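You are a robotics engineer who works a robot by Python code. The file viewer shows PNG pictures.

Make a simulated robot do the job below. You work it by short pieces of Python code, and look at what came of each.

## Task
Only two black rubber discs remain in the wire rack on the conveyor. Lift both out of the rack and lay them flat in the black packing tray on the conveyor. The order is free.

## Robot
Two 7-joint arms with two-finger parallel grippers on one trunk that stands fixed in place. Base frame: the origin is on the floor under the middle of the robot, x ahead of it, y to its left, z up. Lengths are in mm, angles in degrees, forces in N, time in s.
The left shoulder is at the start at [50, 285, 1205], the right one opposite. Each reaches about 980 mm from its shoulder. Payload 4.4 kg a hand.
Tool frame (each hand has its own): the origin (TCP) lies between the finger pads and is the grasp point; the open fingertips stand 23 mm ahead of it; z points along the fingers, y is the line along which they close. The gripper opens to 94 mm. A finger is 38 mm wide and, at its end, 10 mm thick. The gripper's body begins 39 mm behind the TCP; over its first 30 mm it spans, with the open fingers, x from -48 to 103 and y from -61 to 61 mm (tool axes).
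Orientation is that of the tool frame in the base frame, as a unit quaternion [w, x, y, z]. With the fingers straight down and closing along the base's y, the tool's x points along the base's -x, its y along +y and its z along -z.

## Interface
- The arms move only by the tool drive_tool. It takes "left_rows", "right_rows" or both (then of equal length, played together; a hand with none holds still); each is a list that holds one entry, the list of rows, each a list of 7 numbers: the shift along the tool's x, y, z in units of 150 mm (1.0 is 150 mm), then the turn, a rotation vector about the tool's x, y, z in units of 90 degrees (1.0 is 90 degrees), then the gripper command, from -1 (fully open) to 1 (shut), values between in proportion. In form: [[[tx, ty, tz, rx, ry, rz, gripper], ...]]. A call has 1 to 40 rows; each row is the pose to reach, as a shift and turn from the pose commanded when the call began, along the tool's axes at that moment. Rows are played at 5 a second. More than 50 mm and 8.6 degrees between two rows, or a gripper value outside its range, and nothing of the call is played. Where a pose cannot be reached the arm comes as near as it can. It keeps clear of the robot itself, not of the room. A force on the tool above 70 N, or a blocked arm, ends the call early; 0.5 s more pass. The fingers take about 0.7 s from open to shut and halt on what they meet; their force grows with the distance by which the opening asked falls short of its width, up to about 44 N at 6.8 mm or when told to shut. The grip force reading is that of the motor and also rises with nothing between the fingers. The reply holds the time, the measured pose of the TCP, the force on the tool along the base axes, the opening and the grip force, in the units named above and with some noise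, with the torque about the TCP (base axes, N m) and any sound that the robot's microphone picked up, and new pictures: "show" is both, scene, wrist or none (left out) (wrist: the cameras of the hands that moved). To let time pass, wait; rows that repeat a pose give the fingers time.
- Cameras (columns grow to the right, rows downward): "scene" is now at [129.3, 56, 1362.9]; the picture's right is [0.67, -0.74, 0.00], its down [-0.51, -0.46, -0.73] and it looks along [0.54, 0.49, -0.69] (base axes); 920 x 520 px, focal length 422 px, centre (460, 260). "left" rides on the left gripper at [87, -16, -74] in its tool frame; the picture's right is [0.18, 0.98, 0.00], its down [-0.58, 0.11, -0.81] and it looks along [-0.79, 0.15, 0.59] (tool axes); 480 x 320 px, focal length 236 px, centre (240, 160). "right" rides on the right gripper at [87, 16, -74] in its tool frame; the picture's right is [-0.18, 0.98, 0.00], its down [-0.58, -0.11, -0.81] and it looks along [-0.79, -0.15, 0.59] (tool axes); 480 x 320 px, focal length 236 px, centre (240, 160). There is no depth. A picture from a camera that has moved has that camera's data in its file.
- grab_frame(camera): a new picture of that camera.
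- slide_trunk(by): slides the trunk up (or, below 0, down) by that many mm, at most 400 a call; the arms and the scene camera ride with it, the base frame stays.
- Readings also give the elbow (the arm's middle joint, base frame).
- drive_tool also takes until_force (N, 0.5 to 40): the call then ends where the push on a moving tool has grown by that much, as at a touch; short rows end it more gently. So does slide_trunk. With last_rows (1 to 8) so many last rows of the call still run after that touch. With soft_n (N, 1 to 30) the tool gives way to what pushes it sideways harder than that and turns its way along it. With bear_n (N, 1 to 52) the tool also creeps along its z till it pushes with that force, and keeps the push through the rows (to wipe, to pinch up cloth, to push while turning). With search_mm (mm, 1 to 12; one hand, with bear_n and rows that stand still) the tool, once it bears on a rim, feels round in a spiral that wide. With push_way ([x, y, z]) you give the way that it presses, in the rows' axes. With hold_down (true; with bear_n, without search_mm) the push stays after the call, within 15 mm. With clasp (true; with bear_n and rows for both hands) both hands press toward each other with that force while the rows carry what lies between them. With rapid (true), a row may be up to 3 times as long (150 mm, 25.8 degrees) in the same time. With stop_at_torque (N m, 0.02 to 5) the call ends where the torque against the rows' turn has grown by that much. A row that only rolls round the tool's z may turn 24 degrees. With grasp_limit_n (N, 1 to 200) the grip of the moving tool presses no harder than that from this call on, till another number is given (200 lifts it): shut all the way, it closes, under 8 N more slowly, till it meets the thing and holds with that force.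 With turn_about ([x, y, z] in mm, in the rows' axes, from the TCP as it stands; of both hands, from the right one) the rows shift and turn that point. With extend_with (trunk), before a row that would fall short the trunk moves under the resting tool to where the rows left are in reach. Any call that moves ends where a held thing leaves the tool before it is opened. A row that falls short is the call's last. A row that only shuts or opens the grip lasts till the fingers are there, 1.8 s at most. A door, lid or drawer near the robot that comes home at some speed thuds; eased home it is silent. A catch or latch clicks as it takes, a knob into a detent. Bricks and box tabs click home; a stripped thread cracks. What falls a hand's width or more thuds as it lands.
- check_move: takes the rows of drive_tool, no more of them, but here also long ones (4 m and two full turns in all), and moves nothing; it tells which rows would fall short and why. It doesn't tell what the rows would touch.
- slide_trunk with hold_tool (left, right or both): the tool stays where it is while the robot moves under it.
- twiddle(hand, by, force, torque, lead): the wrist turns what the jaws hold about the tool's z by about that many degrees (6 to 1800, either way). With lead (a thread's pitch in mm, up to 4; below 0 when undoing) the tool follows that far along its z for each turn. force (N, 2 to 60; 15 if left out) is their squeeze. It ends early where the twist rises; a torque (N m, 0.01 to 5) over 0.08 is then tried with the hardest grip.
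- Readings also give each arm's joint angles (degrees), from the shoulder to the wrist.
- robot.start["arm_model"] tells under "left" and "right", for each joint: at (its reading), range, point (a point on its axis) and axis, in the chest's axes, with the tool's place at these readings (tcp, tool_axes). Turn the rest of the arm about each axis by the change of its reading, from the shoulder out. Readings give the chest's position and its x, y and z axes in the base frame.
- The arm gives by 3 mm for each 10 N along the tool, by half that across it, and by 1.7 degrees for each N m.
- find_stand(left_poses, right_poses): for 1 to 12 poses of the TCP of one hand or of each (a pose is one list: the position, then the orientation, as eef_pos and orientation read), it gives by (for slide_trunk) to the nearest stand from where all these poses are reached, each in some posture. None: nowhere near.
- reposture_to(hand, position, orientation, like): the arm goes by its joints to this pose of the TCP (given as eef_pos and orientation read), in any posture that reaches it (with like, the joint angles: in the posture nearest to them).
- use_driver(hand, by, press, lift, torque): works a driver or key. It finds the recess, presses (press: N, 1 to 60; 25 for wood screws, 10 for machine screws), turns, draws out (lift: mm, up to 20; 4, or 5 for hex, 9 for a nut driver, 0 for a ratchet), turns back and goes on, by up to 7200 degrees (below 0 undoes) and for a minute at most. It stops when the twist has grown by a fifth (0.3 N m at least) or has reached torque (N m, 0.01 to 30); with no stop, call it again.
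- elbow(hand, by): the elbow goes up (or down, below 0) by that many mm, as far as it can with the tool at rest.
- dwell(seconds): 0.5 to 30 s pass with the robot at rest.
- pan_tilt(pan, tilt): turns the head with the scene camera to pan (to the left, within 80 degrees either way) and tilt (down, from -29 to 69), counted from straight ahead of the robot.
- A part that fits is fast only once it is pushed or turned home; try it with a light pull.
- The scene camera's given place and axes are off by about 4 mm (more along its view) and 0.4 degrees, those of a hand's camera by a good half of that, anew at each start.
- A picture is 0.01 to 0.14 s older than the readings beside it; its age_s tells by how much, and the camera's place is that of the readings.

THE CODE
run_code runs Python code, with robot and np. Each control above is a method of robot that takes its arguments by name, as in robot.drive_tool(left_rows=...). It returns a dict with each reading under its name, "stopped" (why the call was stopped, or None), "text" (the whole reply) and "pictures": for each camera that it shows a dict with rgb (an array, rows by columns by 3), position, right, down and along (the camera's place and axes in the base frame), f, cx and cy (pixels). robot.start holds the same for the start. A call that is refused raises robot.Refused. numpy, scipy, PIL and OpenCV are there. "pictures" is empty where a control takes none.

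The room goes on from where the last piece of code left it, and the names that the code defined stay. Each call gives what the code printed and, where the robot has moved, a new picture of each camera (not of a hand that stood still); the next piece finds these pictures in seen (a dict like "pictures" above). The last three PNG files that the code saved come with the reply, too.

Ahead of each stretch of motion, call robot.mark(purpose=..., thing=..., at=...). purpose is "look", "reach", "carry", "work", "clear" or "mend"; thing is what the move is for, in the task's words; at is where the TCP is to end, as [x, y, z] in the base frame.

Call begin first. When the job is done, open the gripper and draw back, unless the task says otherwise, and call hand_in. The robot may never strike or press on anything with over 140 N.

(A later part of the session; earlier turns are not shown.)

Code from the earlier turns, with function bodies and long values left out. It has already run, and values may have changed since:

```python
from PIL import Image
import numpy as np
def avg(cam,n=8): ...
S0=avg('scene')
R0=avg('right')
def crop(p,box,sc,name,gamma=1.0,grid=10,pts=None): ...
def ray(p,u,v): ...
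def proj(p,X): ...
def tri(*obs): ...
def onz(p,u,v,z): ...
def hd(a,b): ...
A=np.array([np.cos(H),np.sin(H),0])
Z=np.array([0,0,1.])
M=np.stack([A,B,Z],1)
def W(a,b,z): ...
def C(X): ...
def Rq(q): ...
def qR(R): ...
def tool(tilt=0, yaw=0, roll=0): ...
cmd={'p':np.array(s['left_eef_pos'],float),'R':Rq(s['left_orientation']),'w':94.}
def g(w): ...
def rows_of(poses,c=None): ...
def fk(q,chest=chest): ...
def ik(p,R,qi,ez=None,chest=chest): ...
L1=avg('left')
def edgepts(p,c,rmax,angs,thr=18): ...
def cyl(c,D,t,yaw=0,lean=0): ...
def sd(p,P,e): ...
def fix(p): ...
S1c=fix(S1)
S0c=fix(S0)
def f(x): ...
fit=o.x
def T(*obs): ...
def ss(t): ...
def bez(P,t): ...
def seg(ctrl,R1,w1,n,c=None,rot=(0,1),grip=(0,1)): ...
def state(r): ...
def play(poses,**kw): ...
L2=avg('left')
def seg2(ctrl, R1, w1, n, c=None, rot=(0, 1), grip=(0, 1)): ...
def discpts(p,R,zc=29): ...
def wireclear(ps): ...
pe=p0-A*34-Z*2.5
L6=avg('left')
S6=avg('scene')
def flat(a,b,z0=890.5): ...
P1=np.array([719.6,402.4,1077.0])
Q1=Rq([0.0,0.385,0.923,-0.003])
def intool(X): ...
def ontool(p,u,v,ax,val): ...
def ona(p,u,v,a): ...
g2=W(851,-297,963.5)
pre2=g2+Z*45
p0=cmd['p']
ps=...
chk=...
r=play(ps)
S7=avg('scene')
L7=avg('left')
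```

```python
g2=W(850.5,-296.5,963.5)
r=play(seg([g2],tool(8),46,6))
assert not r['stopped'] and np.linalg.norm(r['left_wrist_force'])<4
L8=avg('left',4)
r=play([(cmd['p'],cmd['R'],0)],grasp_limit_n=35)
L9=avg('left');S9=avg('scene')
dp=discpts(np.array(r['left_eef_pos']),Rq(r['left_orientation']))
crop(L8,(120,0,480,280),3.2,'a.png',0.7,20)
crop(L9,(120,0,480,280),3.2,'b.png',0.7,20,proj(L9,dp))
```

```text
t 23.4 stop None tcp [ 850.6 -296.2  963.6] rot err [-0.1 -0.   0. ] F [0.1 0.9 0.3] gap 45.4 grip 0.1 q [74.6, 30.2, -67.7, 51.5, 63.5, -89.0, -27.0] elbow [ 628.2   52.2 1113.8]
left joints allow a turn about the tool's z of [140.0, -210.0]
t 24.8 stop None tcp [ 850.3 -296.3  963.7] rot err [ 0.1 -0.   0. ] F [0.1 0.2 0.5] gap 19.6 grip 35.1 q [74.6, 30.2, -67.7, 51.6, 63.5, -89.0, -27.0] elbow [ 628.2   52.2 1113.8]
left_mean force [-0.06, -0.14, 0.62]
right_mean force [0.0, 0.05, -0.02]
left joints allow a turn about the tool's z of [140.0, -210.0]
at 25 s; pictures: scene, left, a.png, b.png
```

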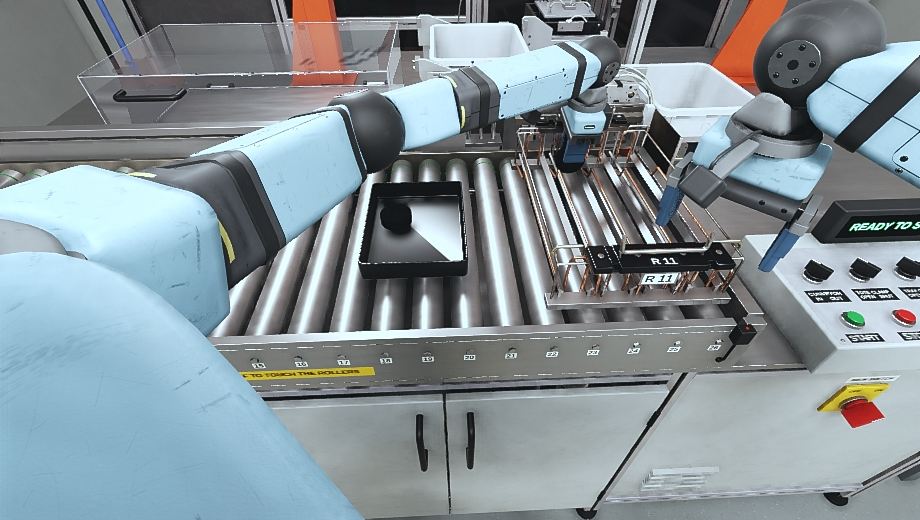

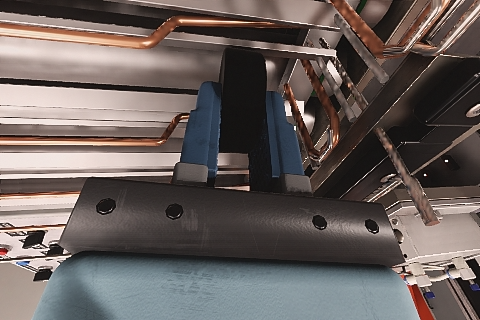

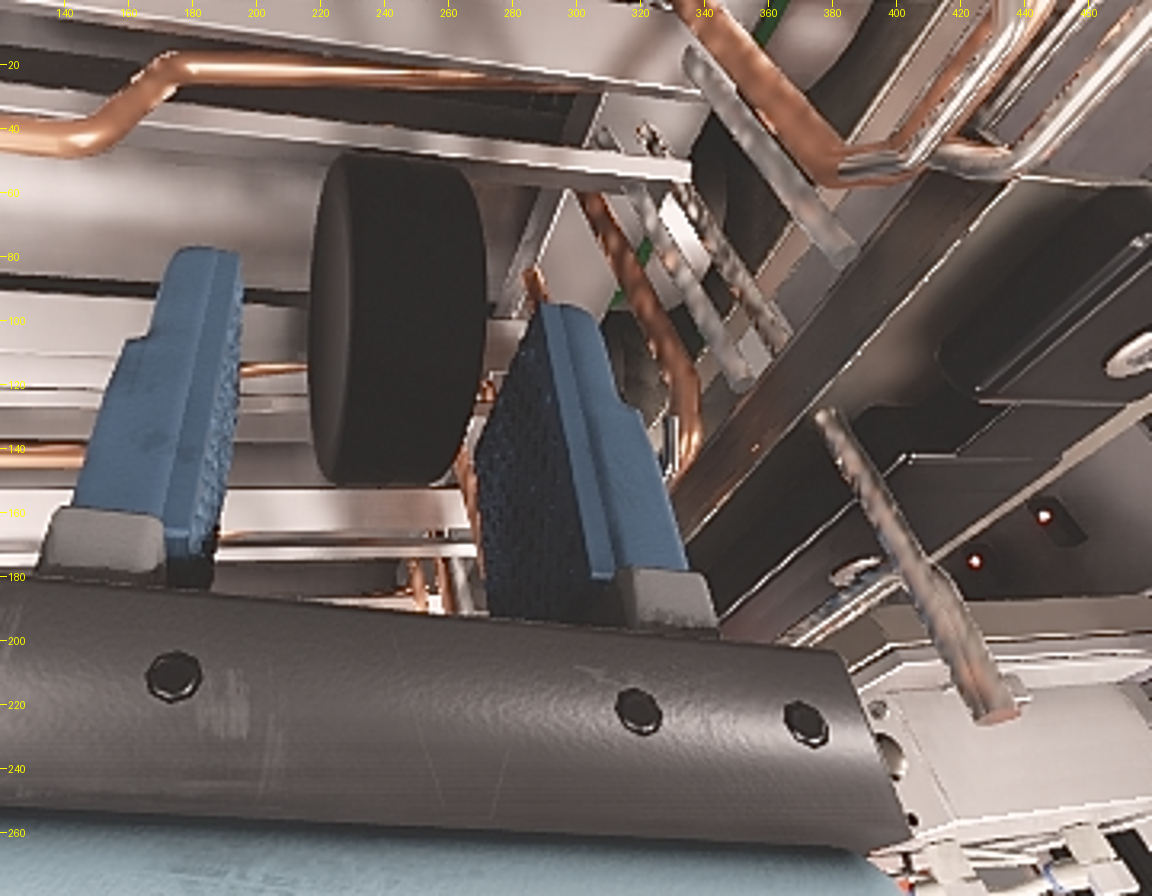

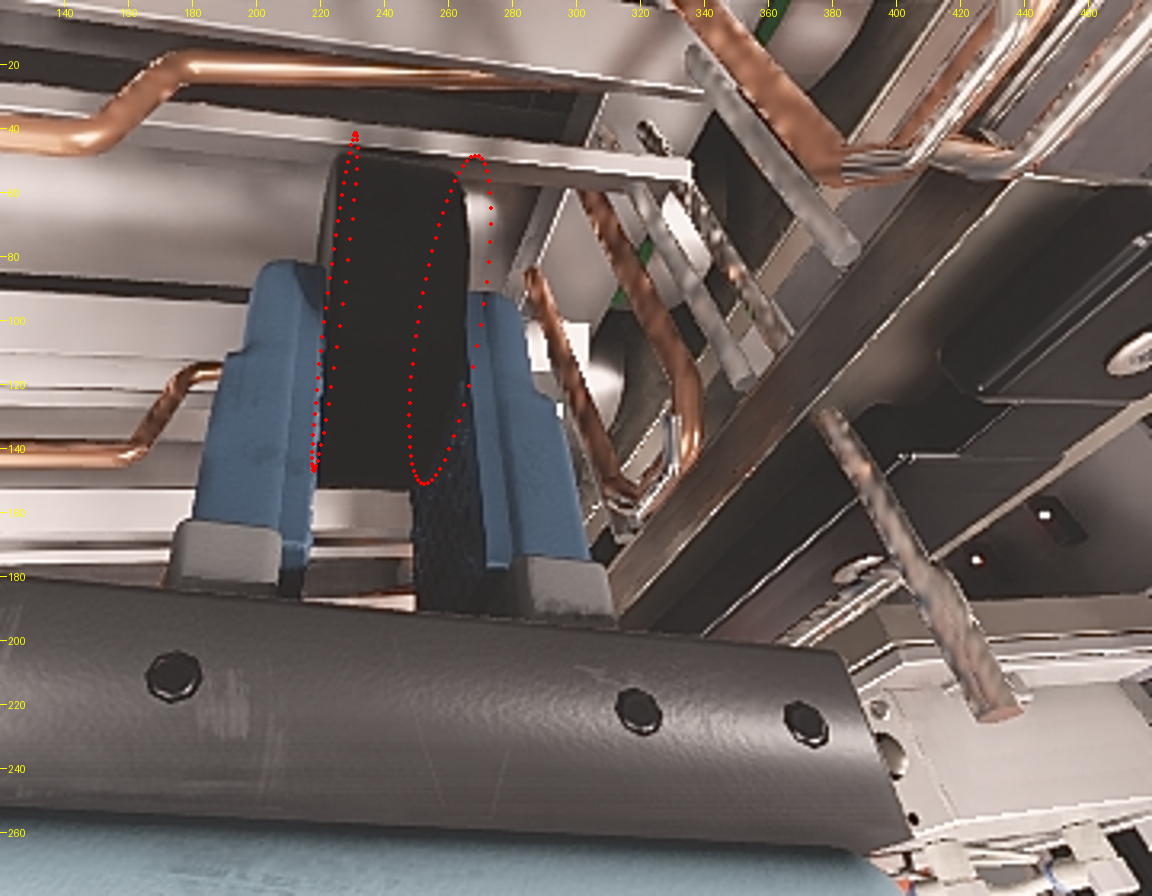

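```python
over2=W(725,-35,943)
ps=seg2([W(843,-296.5,1035),W(838,-298,1080),W(825,-270,1095),W(738,-70,1075),W(725,-35,1020),over2],tool(50),0,22,rot=(0.25,0.9))
print(np.array([C(p) for p,R,w in ps]));print(wireclear(ps))
chk=robot.check_move(left_rows=rows_of(ps))['text'];print(chk)
assert 'every row' in chk and wireclear(ps).min()>20
robot.mark(purpose='carry',thing='second black rubber disc',at=W(725,-35,934).tolist())
r=play(ps)
assert not r['stopped'] and r['left_finger_gap']>17
dz=np.arange(1,11)*1.4+1
r=play([(cmd['p']-Z*d,cmd['R'],0) for d in dz],until_force=3)
L10=avg('left');S10=avg('scene')
crop(L10,(0,0,480,320),2.7,'a.png',0.5,20)
crop(S10,(330,140,520,300),6,'b.png',0.6,10)
```

```text
[[ 850.2 -296.5  966.1]
 [ 849.5 -296.5  973.4]
 [ 848.2 -296.5  985.1]
 [ 846.3 -296.1 1000.6]
 [ 843.5 -294.2 1019.3]
 [ 838.4 -287.9 1039.5]
 [ 830.  -273.  1056.5]
 [ 819.2 -251.2 1066. ]
 [ 807.6 -226.4 1069.6]
 [ 795.9 -200.3 1069.3]
 [ 784.1 -173.8 1066.1]
 [ 772.7 -147.7 1060.3]
 [ 761.8 -122.5 1052.2]
 [ 751.7  -98.9 1041.8]
 [ 742.8  -77.9 1028.9]
 [ 735.4  -60.4 1013.7]
 [ 730.1  -47.7  996.8]
 [ 727.   -40.1  979.8]
 [ 725.6  -36.5  964.6]
 [ 725.1  -35.3  953. ]
 [ 725.   -35.   945.6]
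 [ 725.   -35.   943. ]]
[ 76.6  74.7  72.5  71.4  71.4  71.4  67.   57.8  48.1  42.5  43.6  51.7  64.6  79.9  95.6 109.9 121.6 129.3 133.8 136.7 138.6 139.2]
every row is in reach
t 29.6 stop None tcp [724.8 -34.  943.1] rot err [-0.2  0.3  0. ] F [-0.4 -0.1 -0.5] gap 19.4 grip 34.3 q [58.5, 72.1, -78.3, 119.8, 22.6, -85.4, 10.6] elbow [ 604.3  354.3 1128. ]
left joints allow a turn about the tool's z of [190.0, -170.0]
t 31.7 stop stopped in row 8 (left hand): the force on the tool changed by as much as was asked; the commanded pose now lies on the row's line, as far along as the tool got tcp [724.1 -35.2 934.7] rot err [0. 0. 0.] F [-0.9  0.4  0. ] gap 19.4 grip 34.5 q [57.6, 71.8, -78.6, 119.4, 21.7, -85.0, 11.3] elbow [ 606.2  352.5 1129.6]
left joints allow a turn about the tool's z of [190.0, -240.0]
stopped in row 8 (left hand) the force on the tool changed by as much as was asked; the commanded pose now lies on the row's line, as far along as the tool got
at 32 s; pictures: scene, left, a.png, b.png
```

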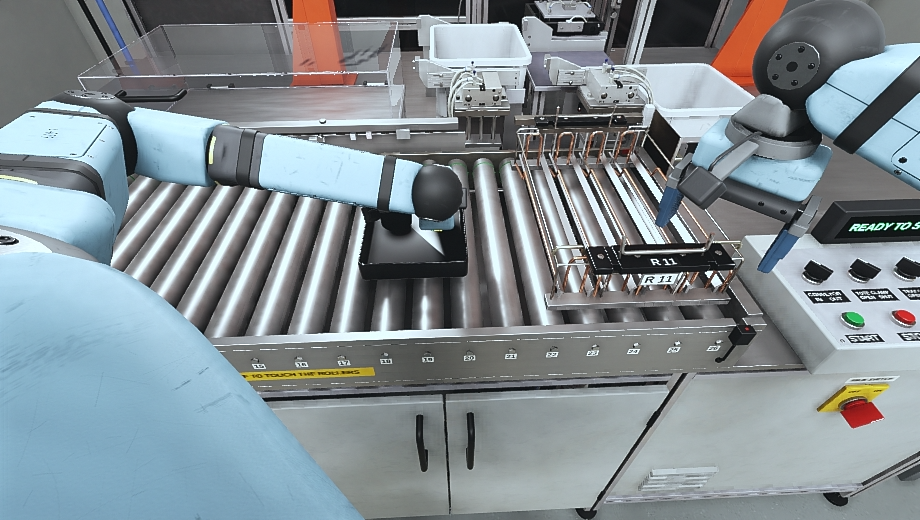

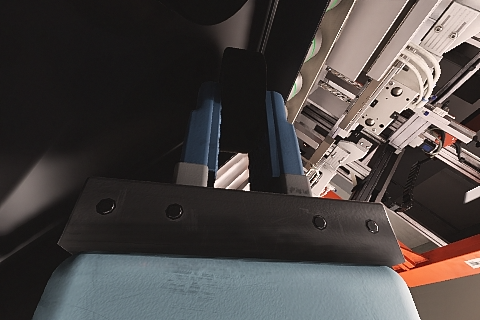

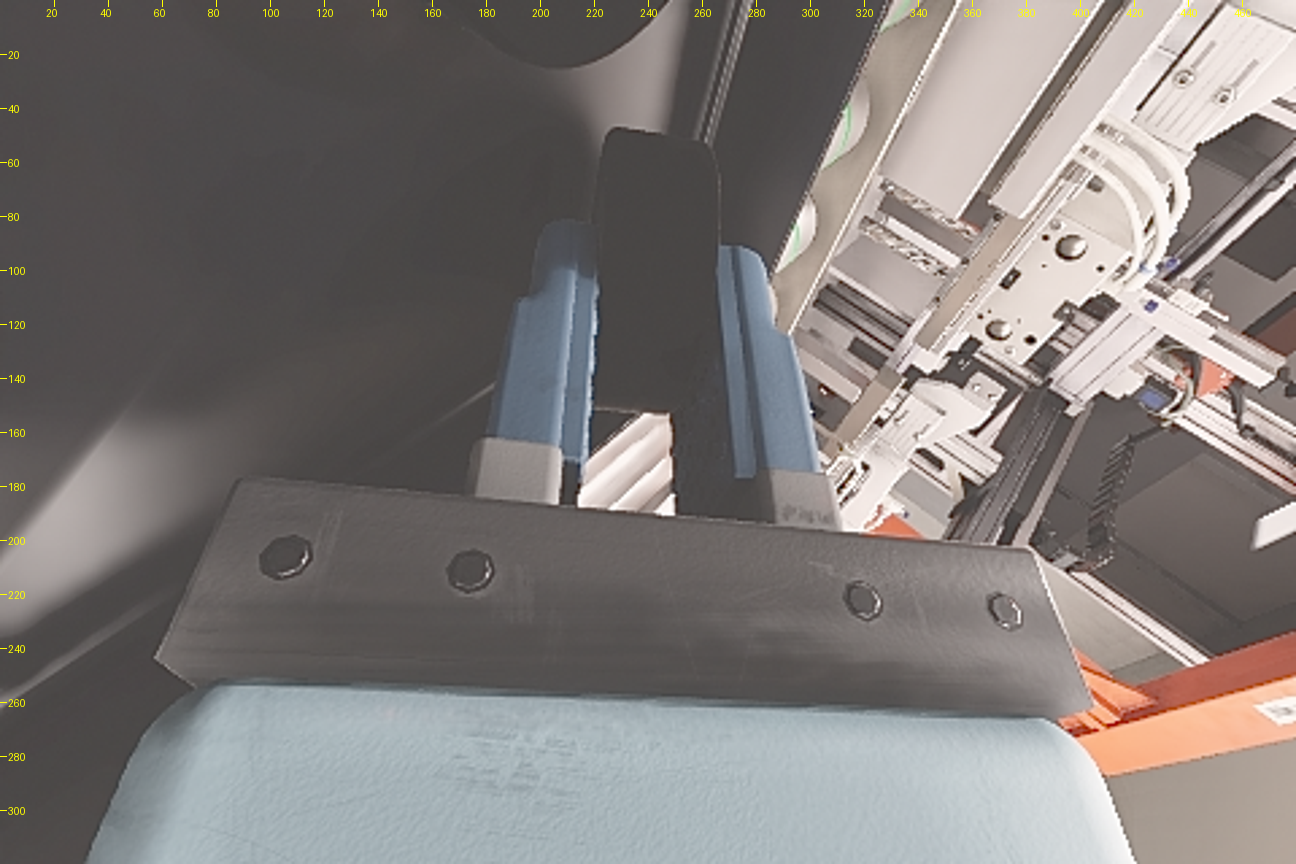

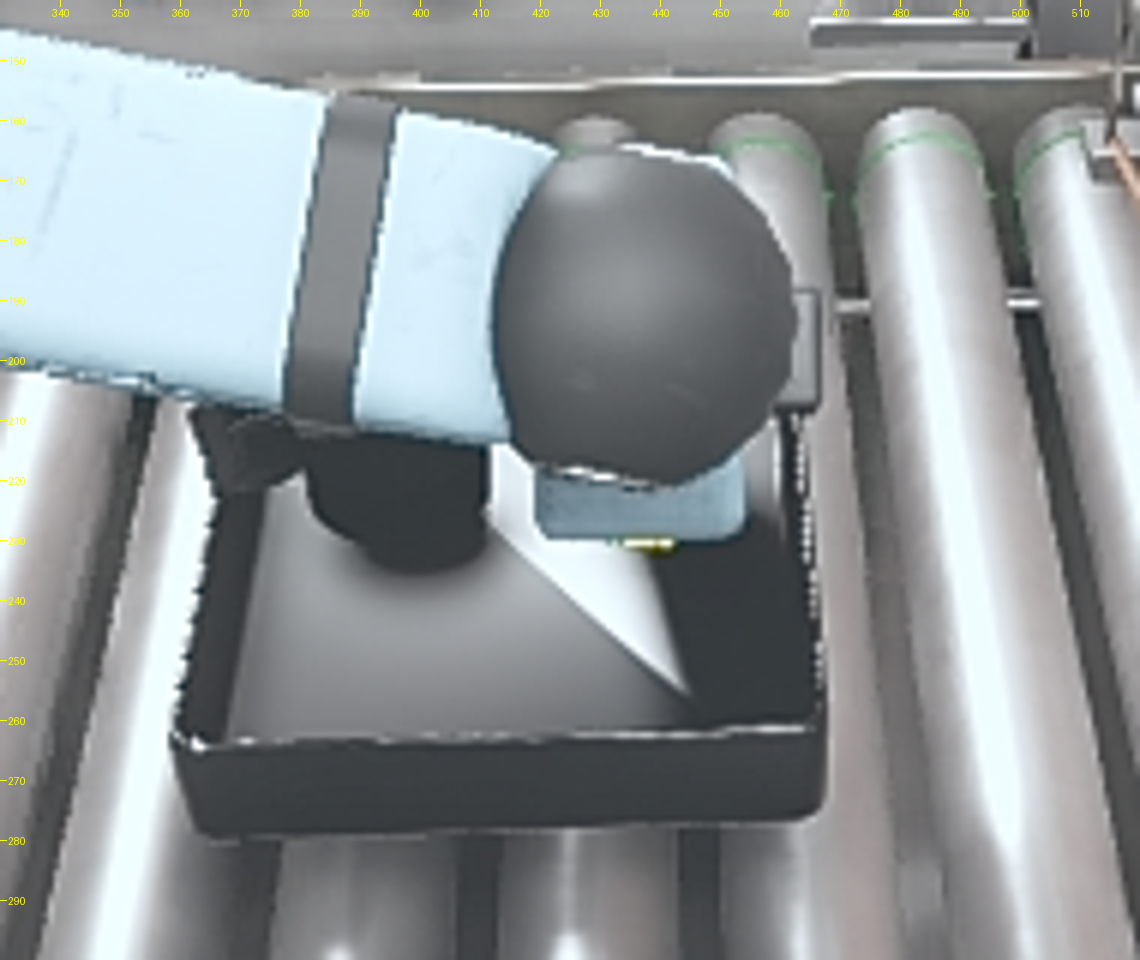

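```python
cmd['R']=tool(50)
p0=cmd['p'].copy();pe=p0-A*34-Z*3
robot.mark(purpose='clear',thing='second black rubber disc',at=pe.tolist())
ps=[(p0,cmd['R'],33)]*2+[(p0-A*34*ss(i/8)-Z*3*ss(i/4),cmd['R'],33) for i in range(1,9)]
r=play(ps)
L11=avg('left')
crop(L11,(120,0,400,220),4.5,'a.png',0.45,20,proj(L11,flat(731,-35)))
```

```text
t 34.1 stop None tcp [690.8 -34.9 931.1] rot err [-0.1  0.3  0.2] F [0.2 0.8 0.5] gap 33.5 grip 0.1 q [56.2, 71.3, -79.0, 123.5, 20.2, -88.8, 14.0] elbow [ 603.6  353.3 1123.3]
left joints allow a turn about the tool's z of [210.0, -240.0]
at 34 s; pictures: scene, left, a.png
```

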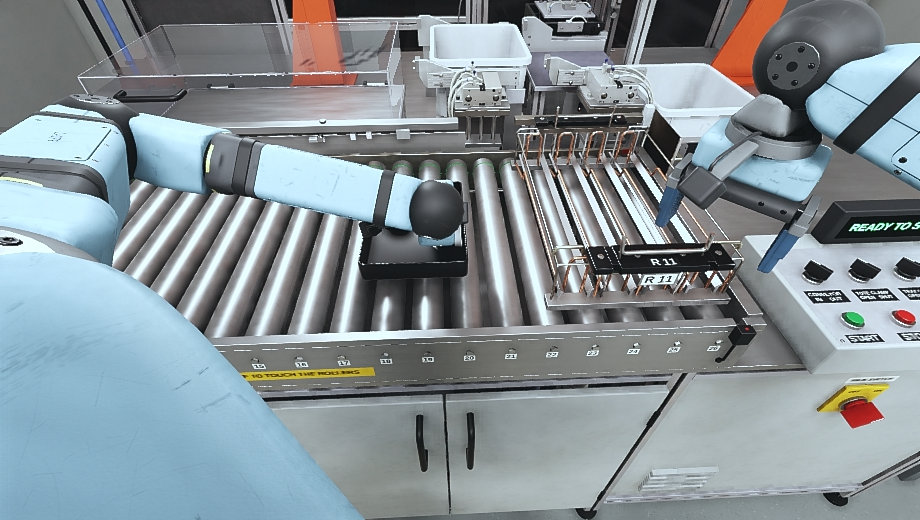

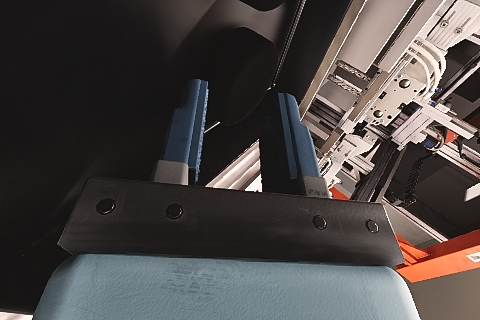

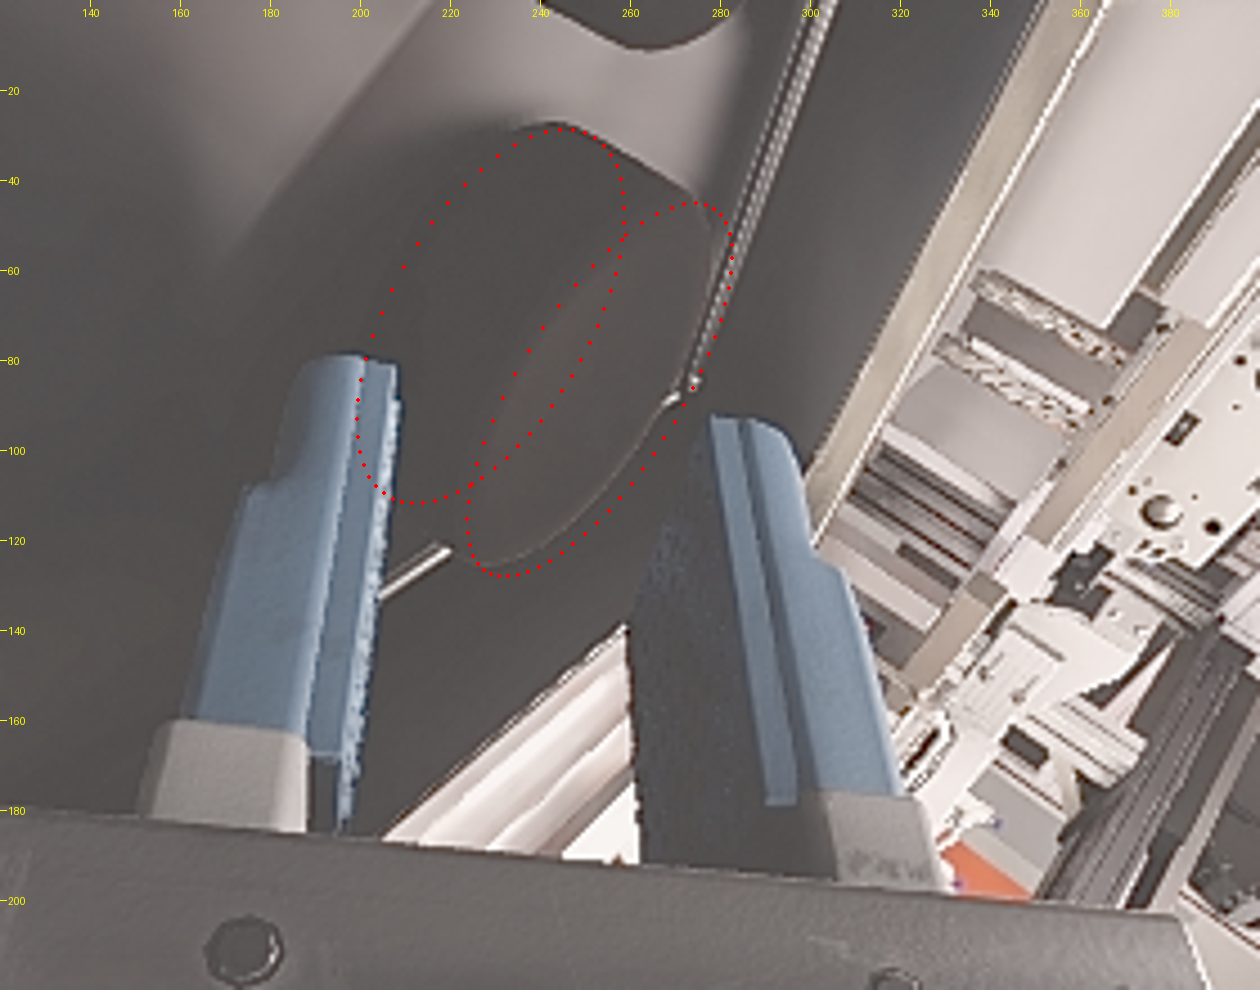

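```python
p0=cmd['p'];end=W(680,-35,1085)
ps=seg2([p0+Z*50-A*8,end],tool(25),94,9,rot=(0.2,1),grip=(0.35,0.8))
chk=robot.check_move(left_rows=rows_of(ps))['text'];print(chk)
assert 'every row' in chk
robot.mark(purpose='clear',thing='second black rubber disc',at=end.tolist())
r=play(ps)
S12=avg('scene');L12=avg('left')
crop(S12,(340,160,500,300),6,'a.png',0.6,10,proj(fix(S12),np.concatenate([flat(732,36),flat(730,-35)])[::2]))
a=np.concatenate([S0['rgb'][90:350,340:780],S12['rgb'][90:350,340:780]],0)
Image.fromarray(a.astype(np.uint8)).resize((1100,1300),Image.BICUBIC).save('b.png')
```

```text
every row is in reach
t 36.2 stop None tcp [ 680.4  -35.3 1085.4] rot err [-0.3 -0.1 -0.1] F [-0.4 -0.2 -0.1] gap 93.5 grip 0.0 q [70.9, 74.3, -64.4, 122.8, 64.4, -98.7, -1.7] elbow [ 604.6  361.7 1169.3]
left joints allow a turn about the tool's z of [170.0, -180.0]
at 36 s; pictures: scene, left, a.png, b.png
```

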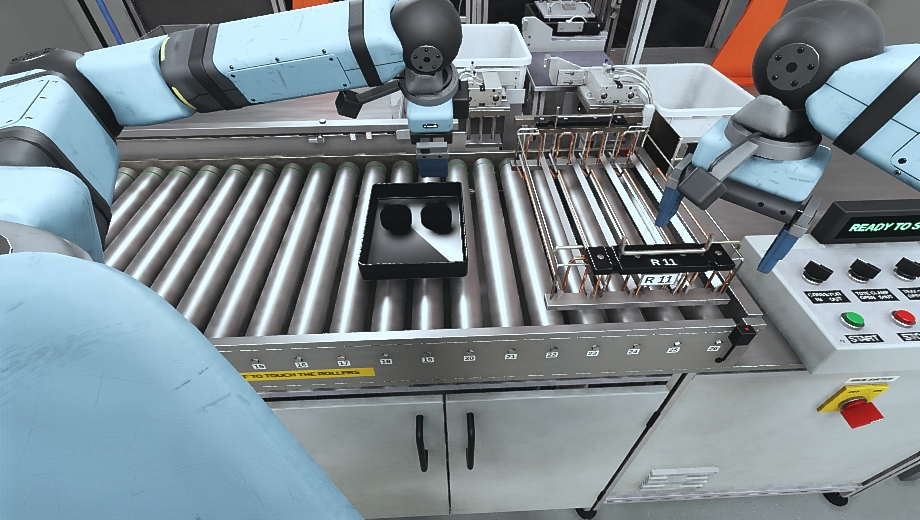

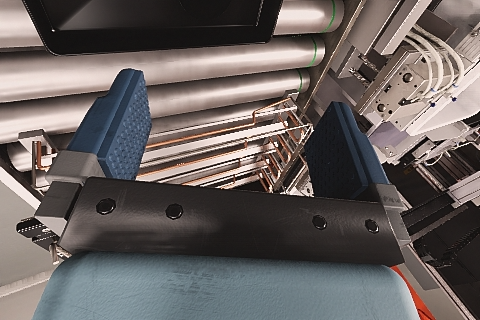

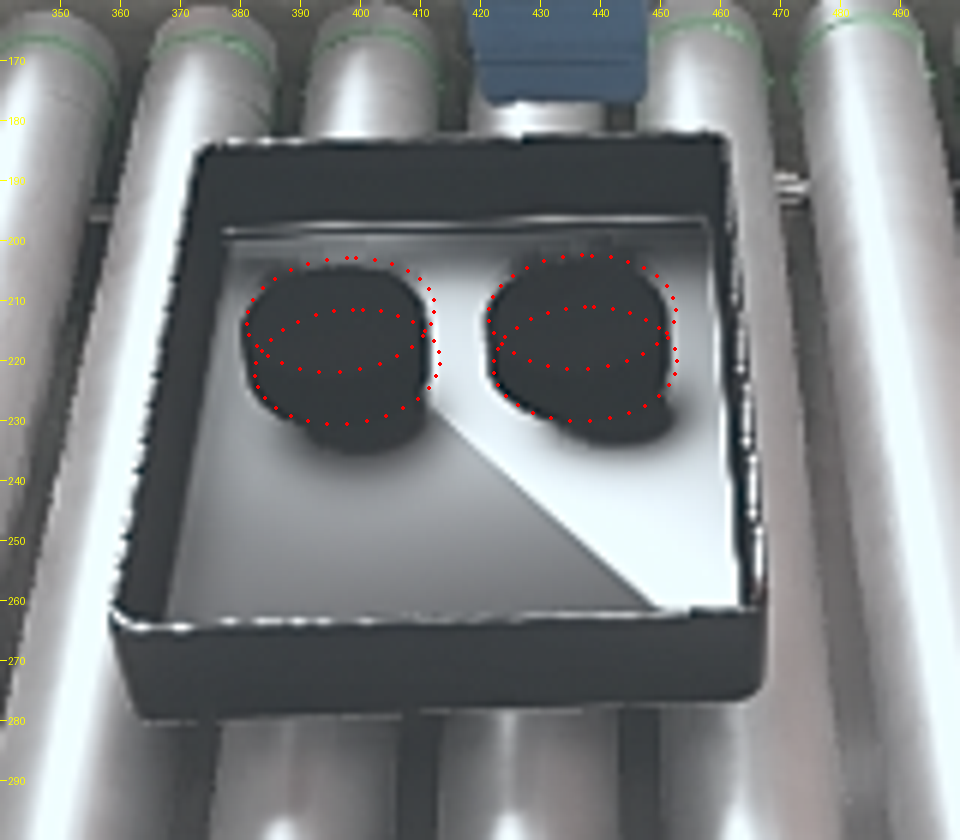

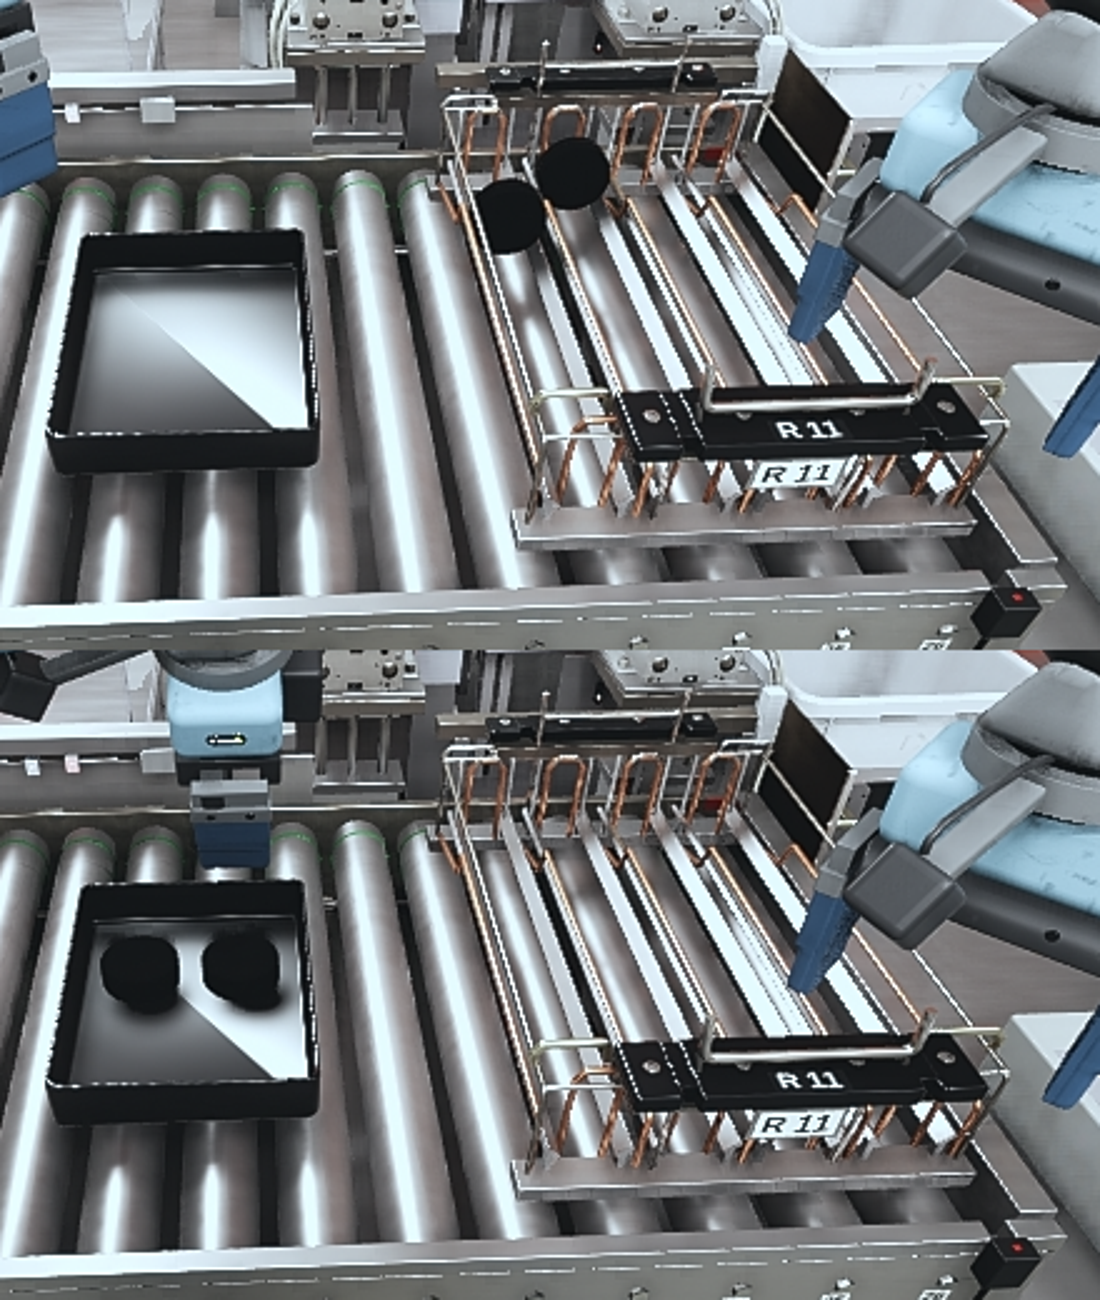

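Request:
hand_in()

```text
Handed in.
```

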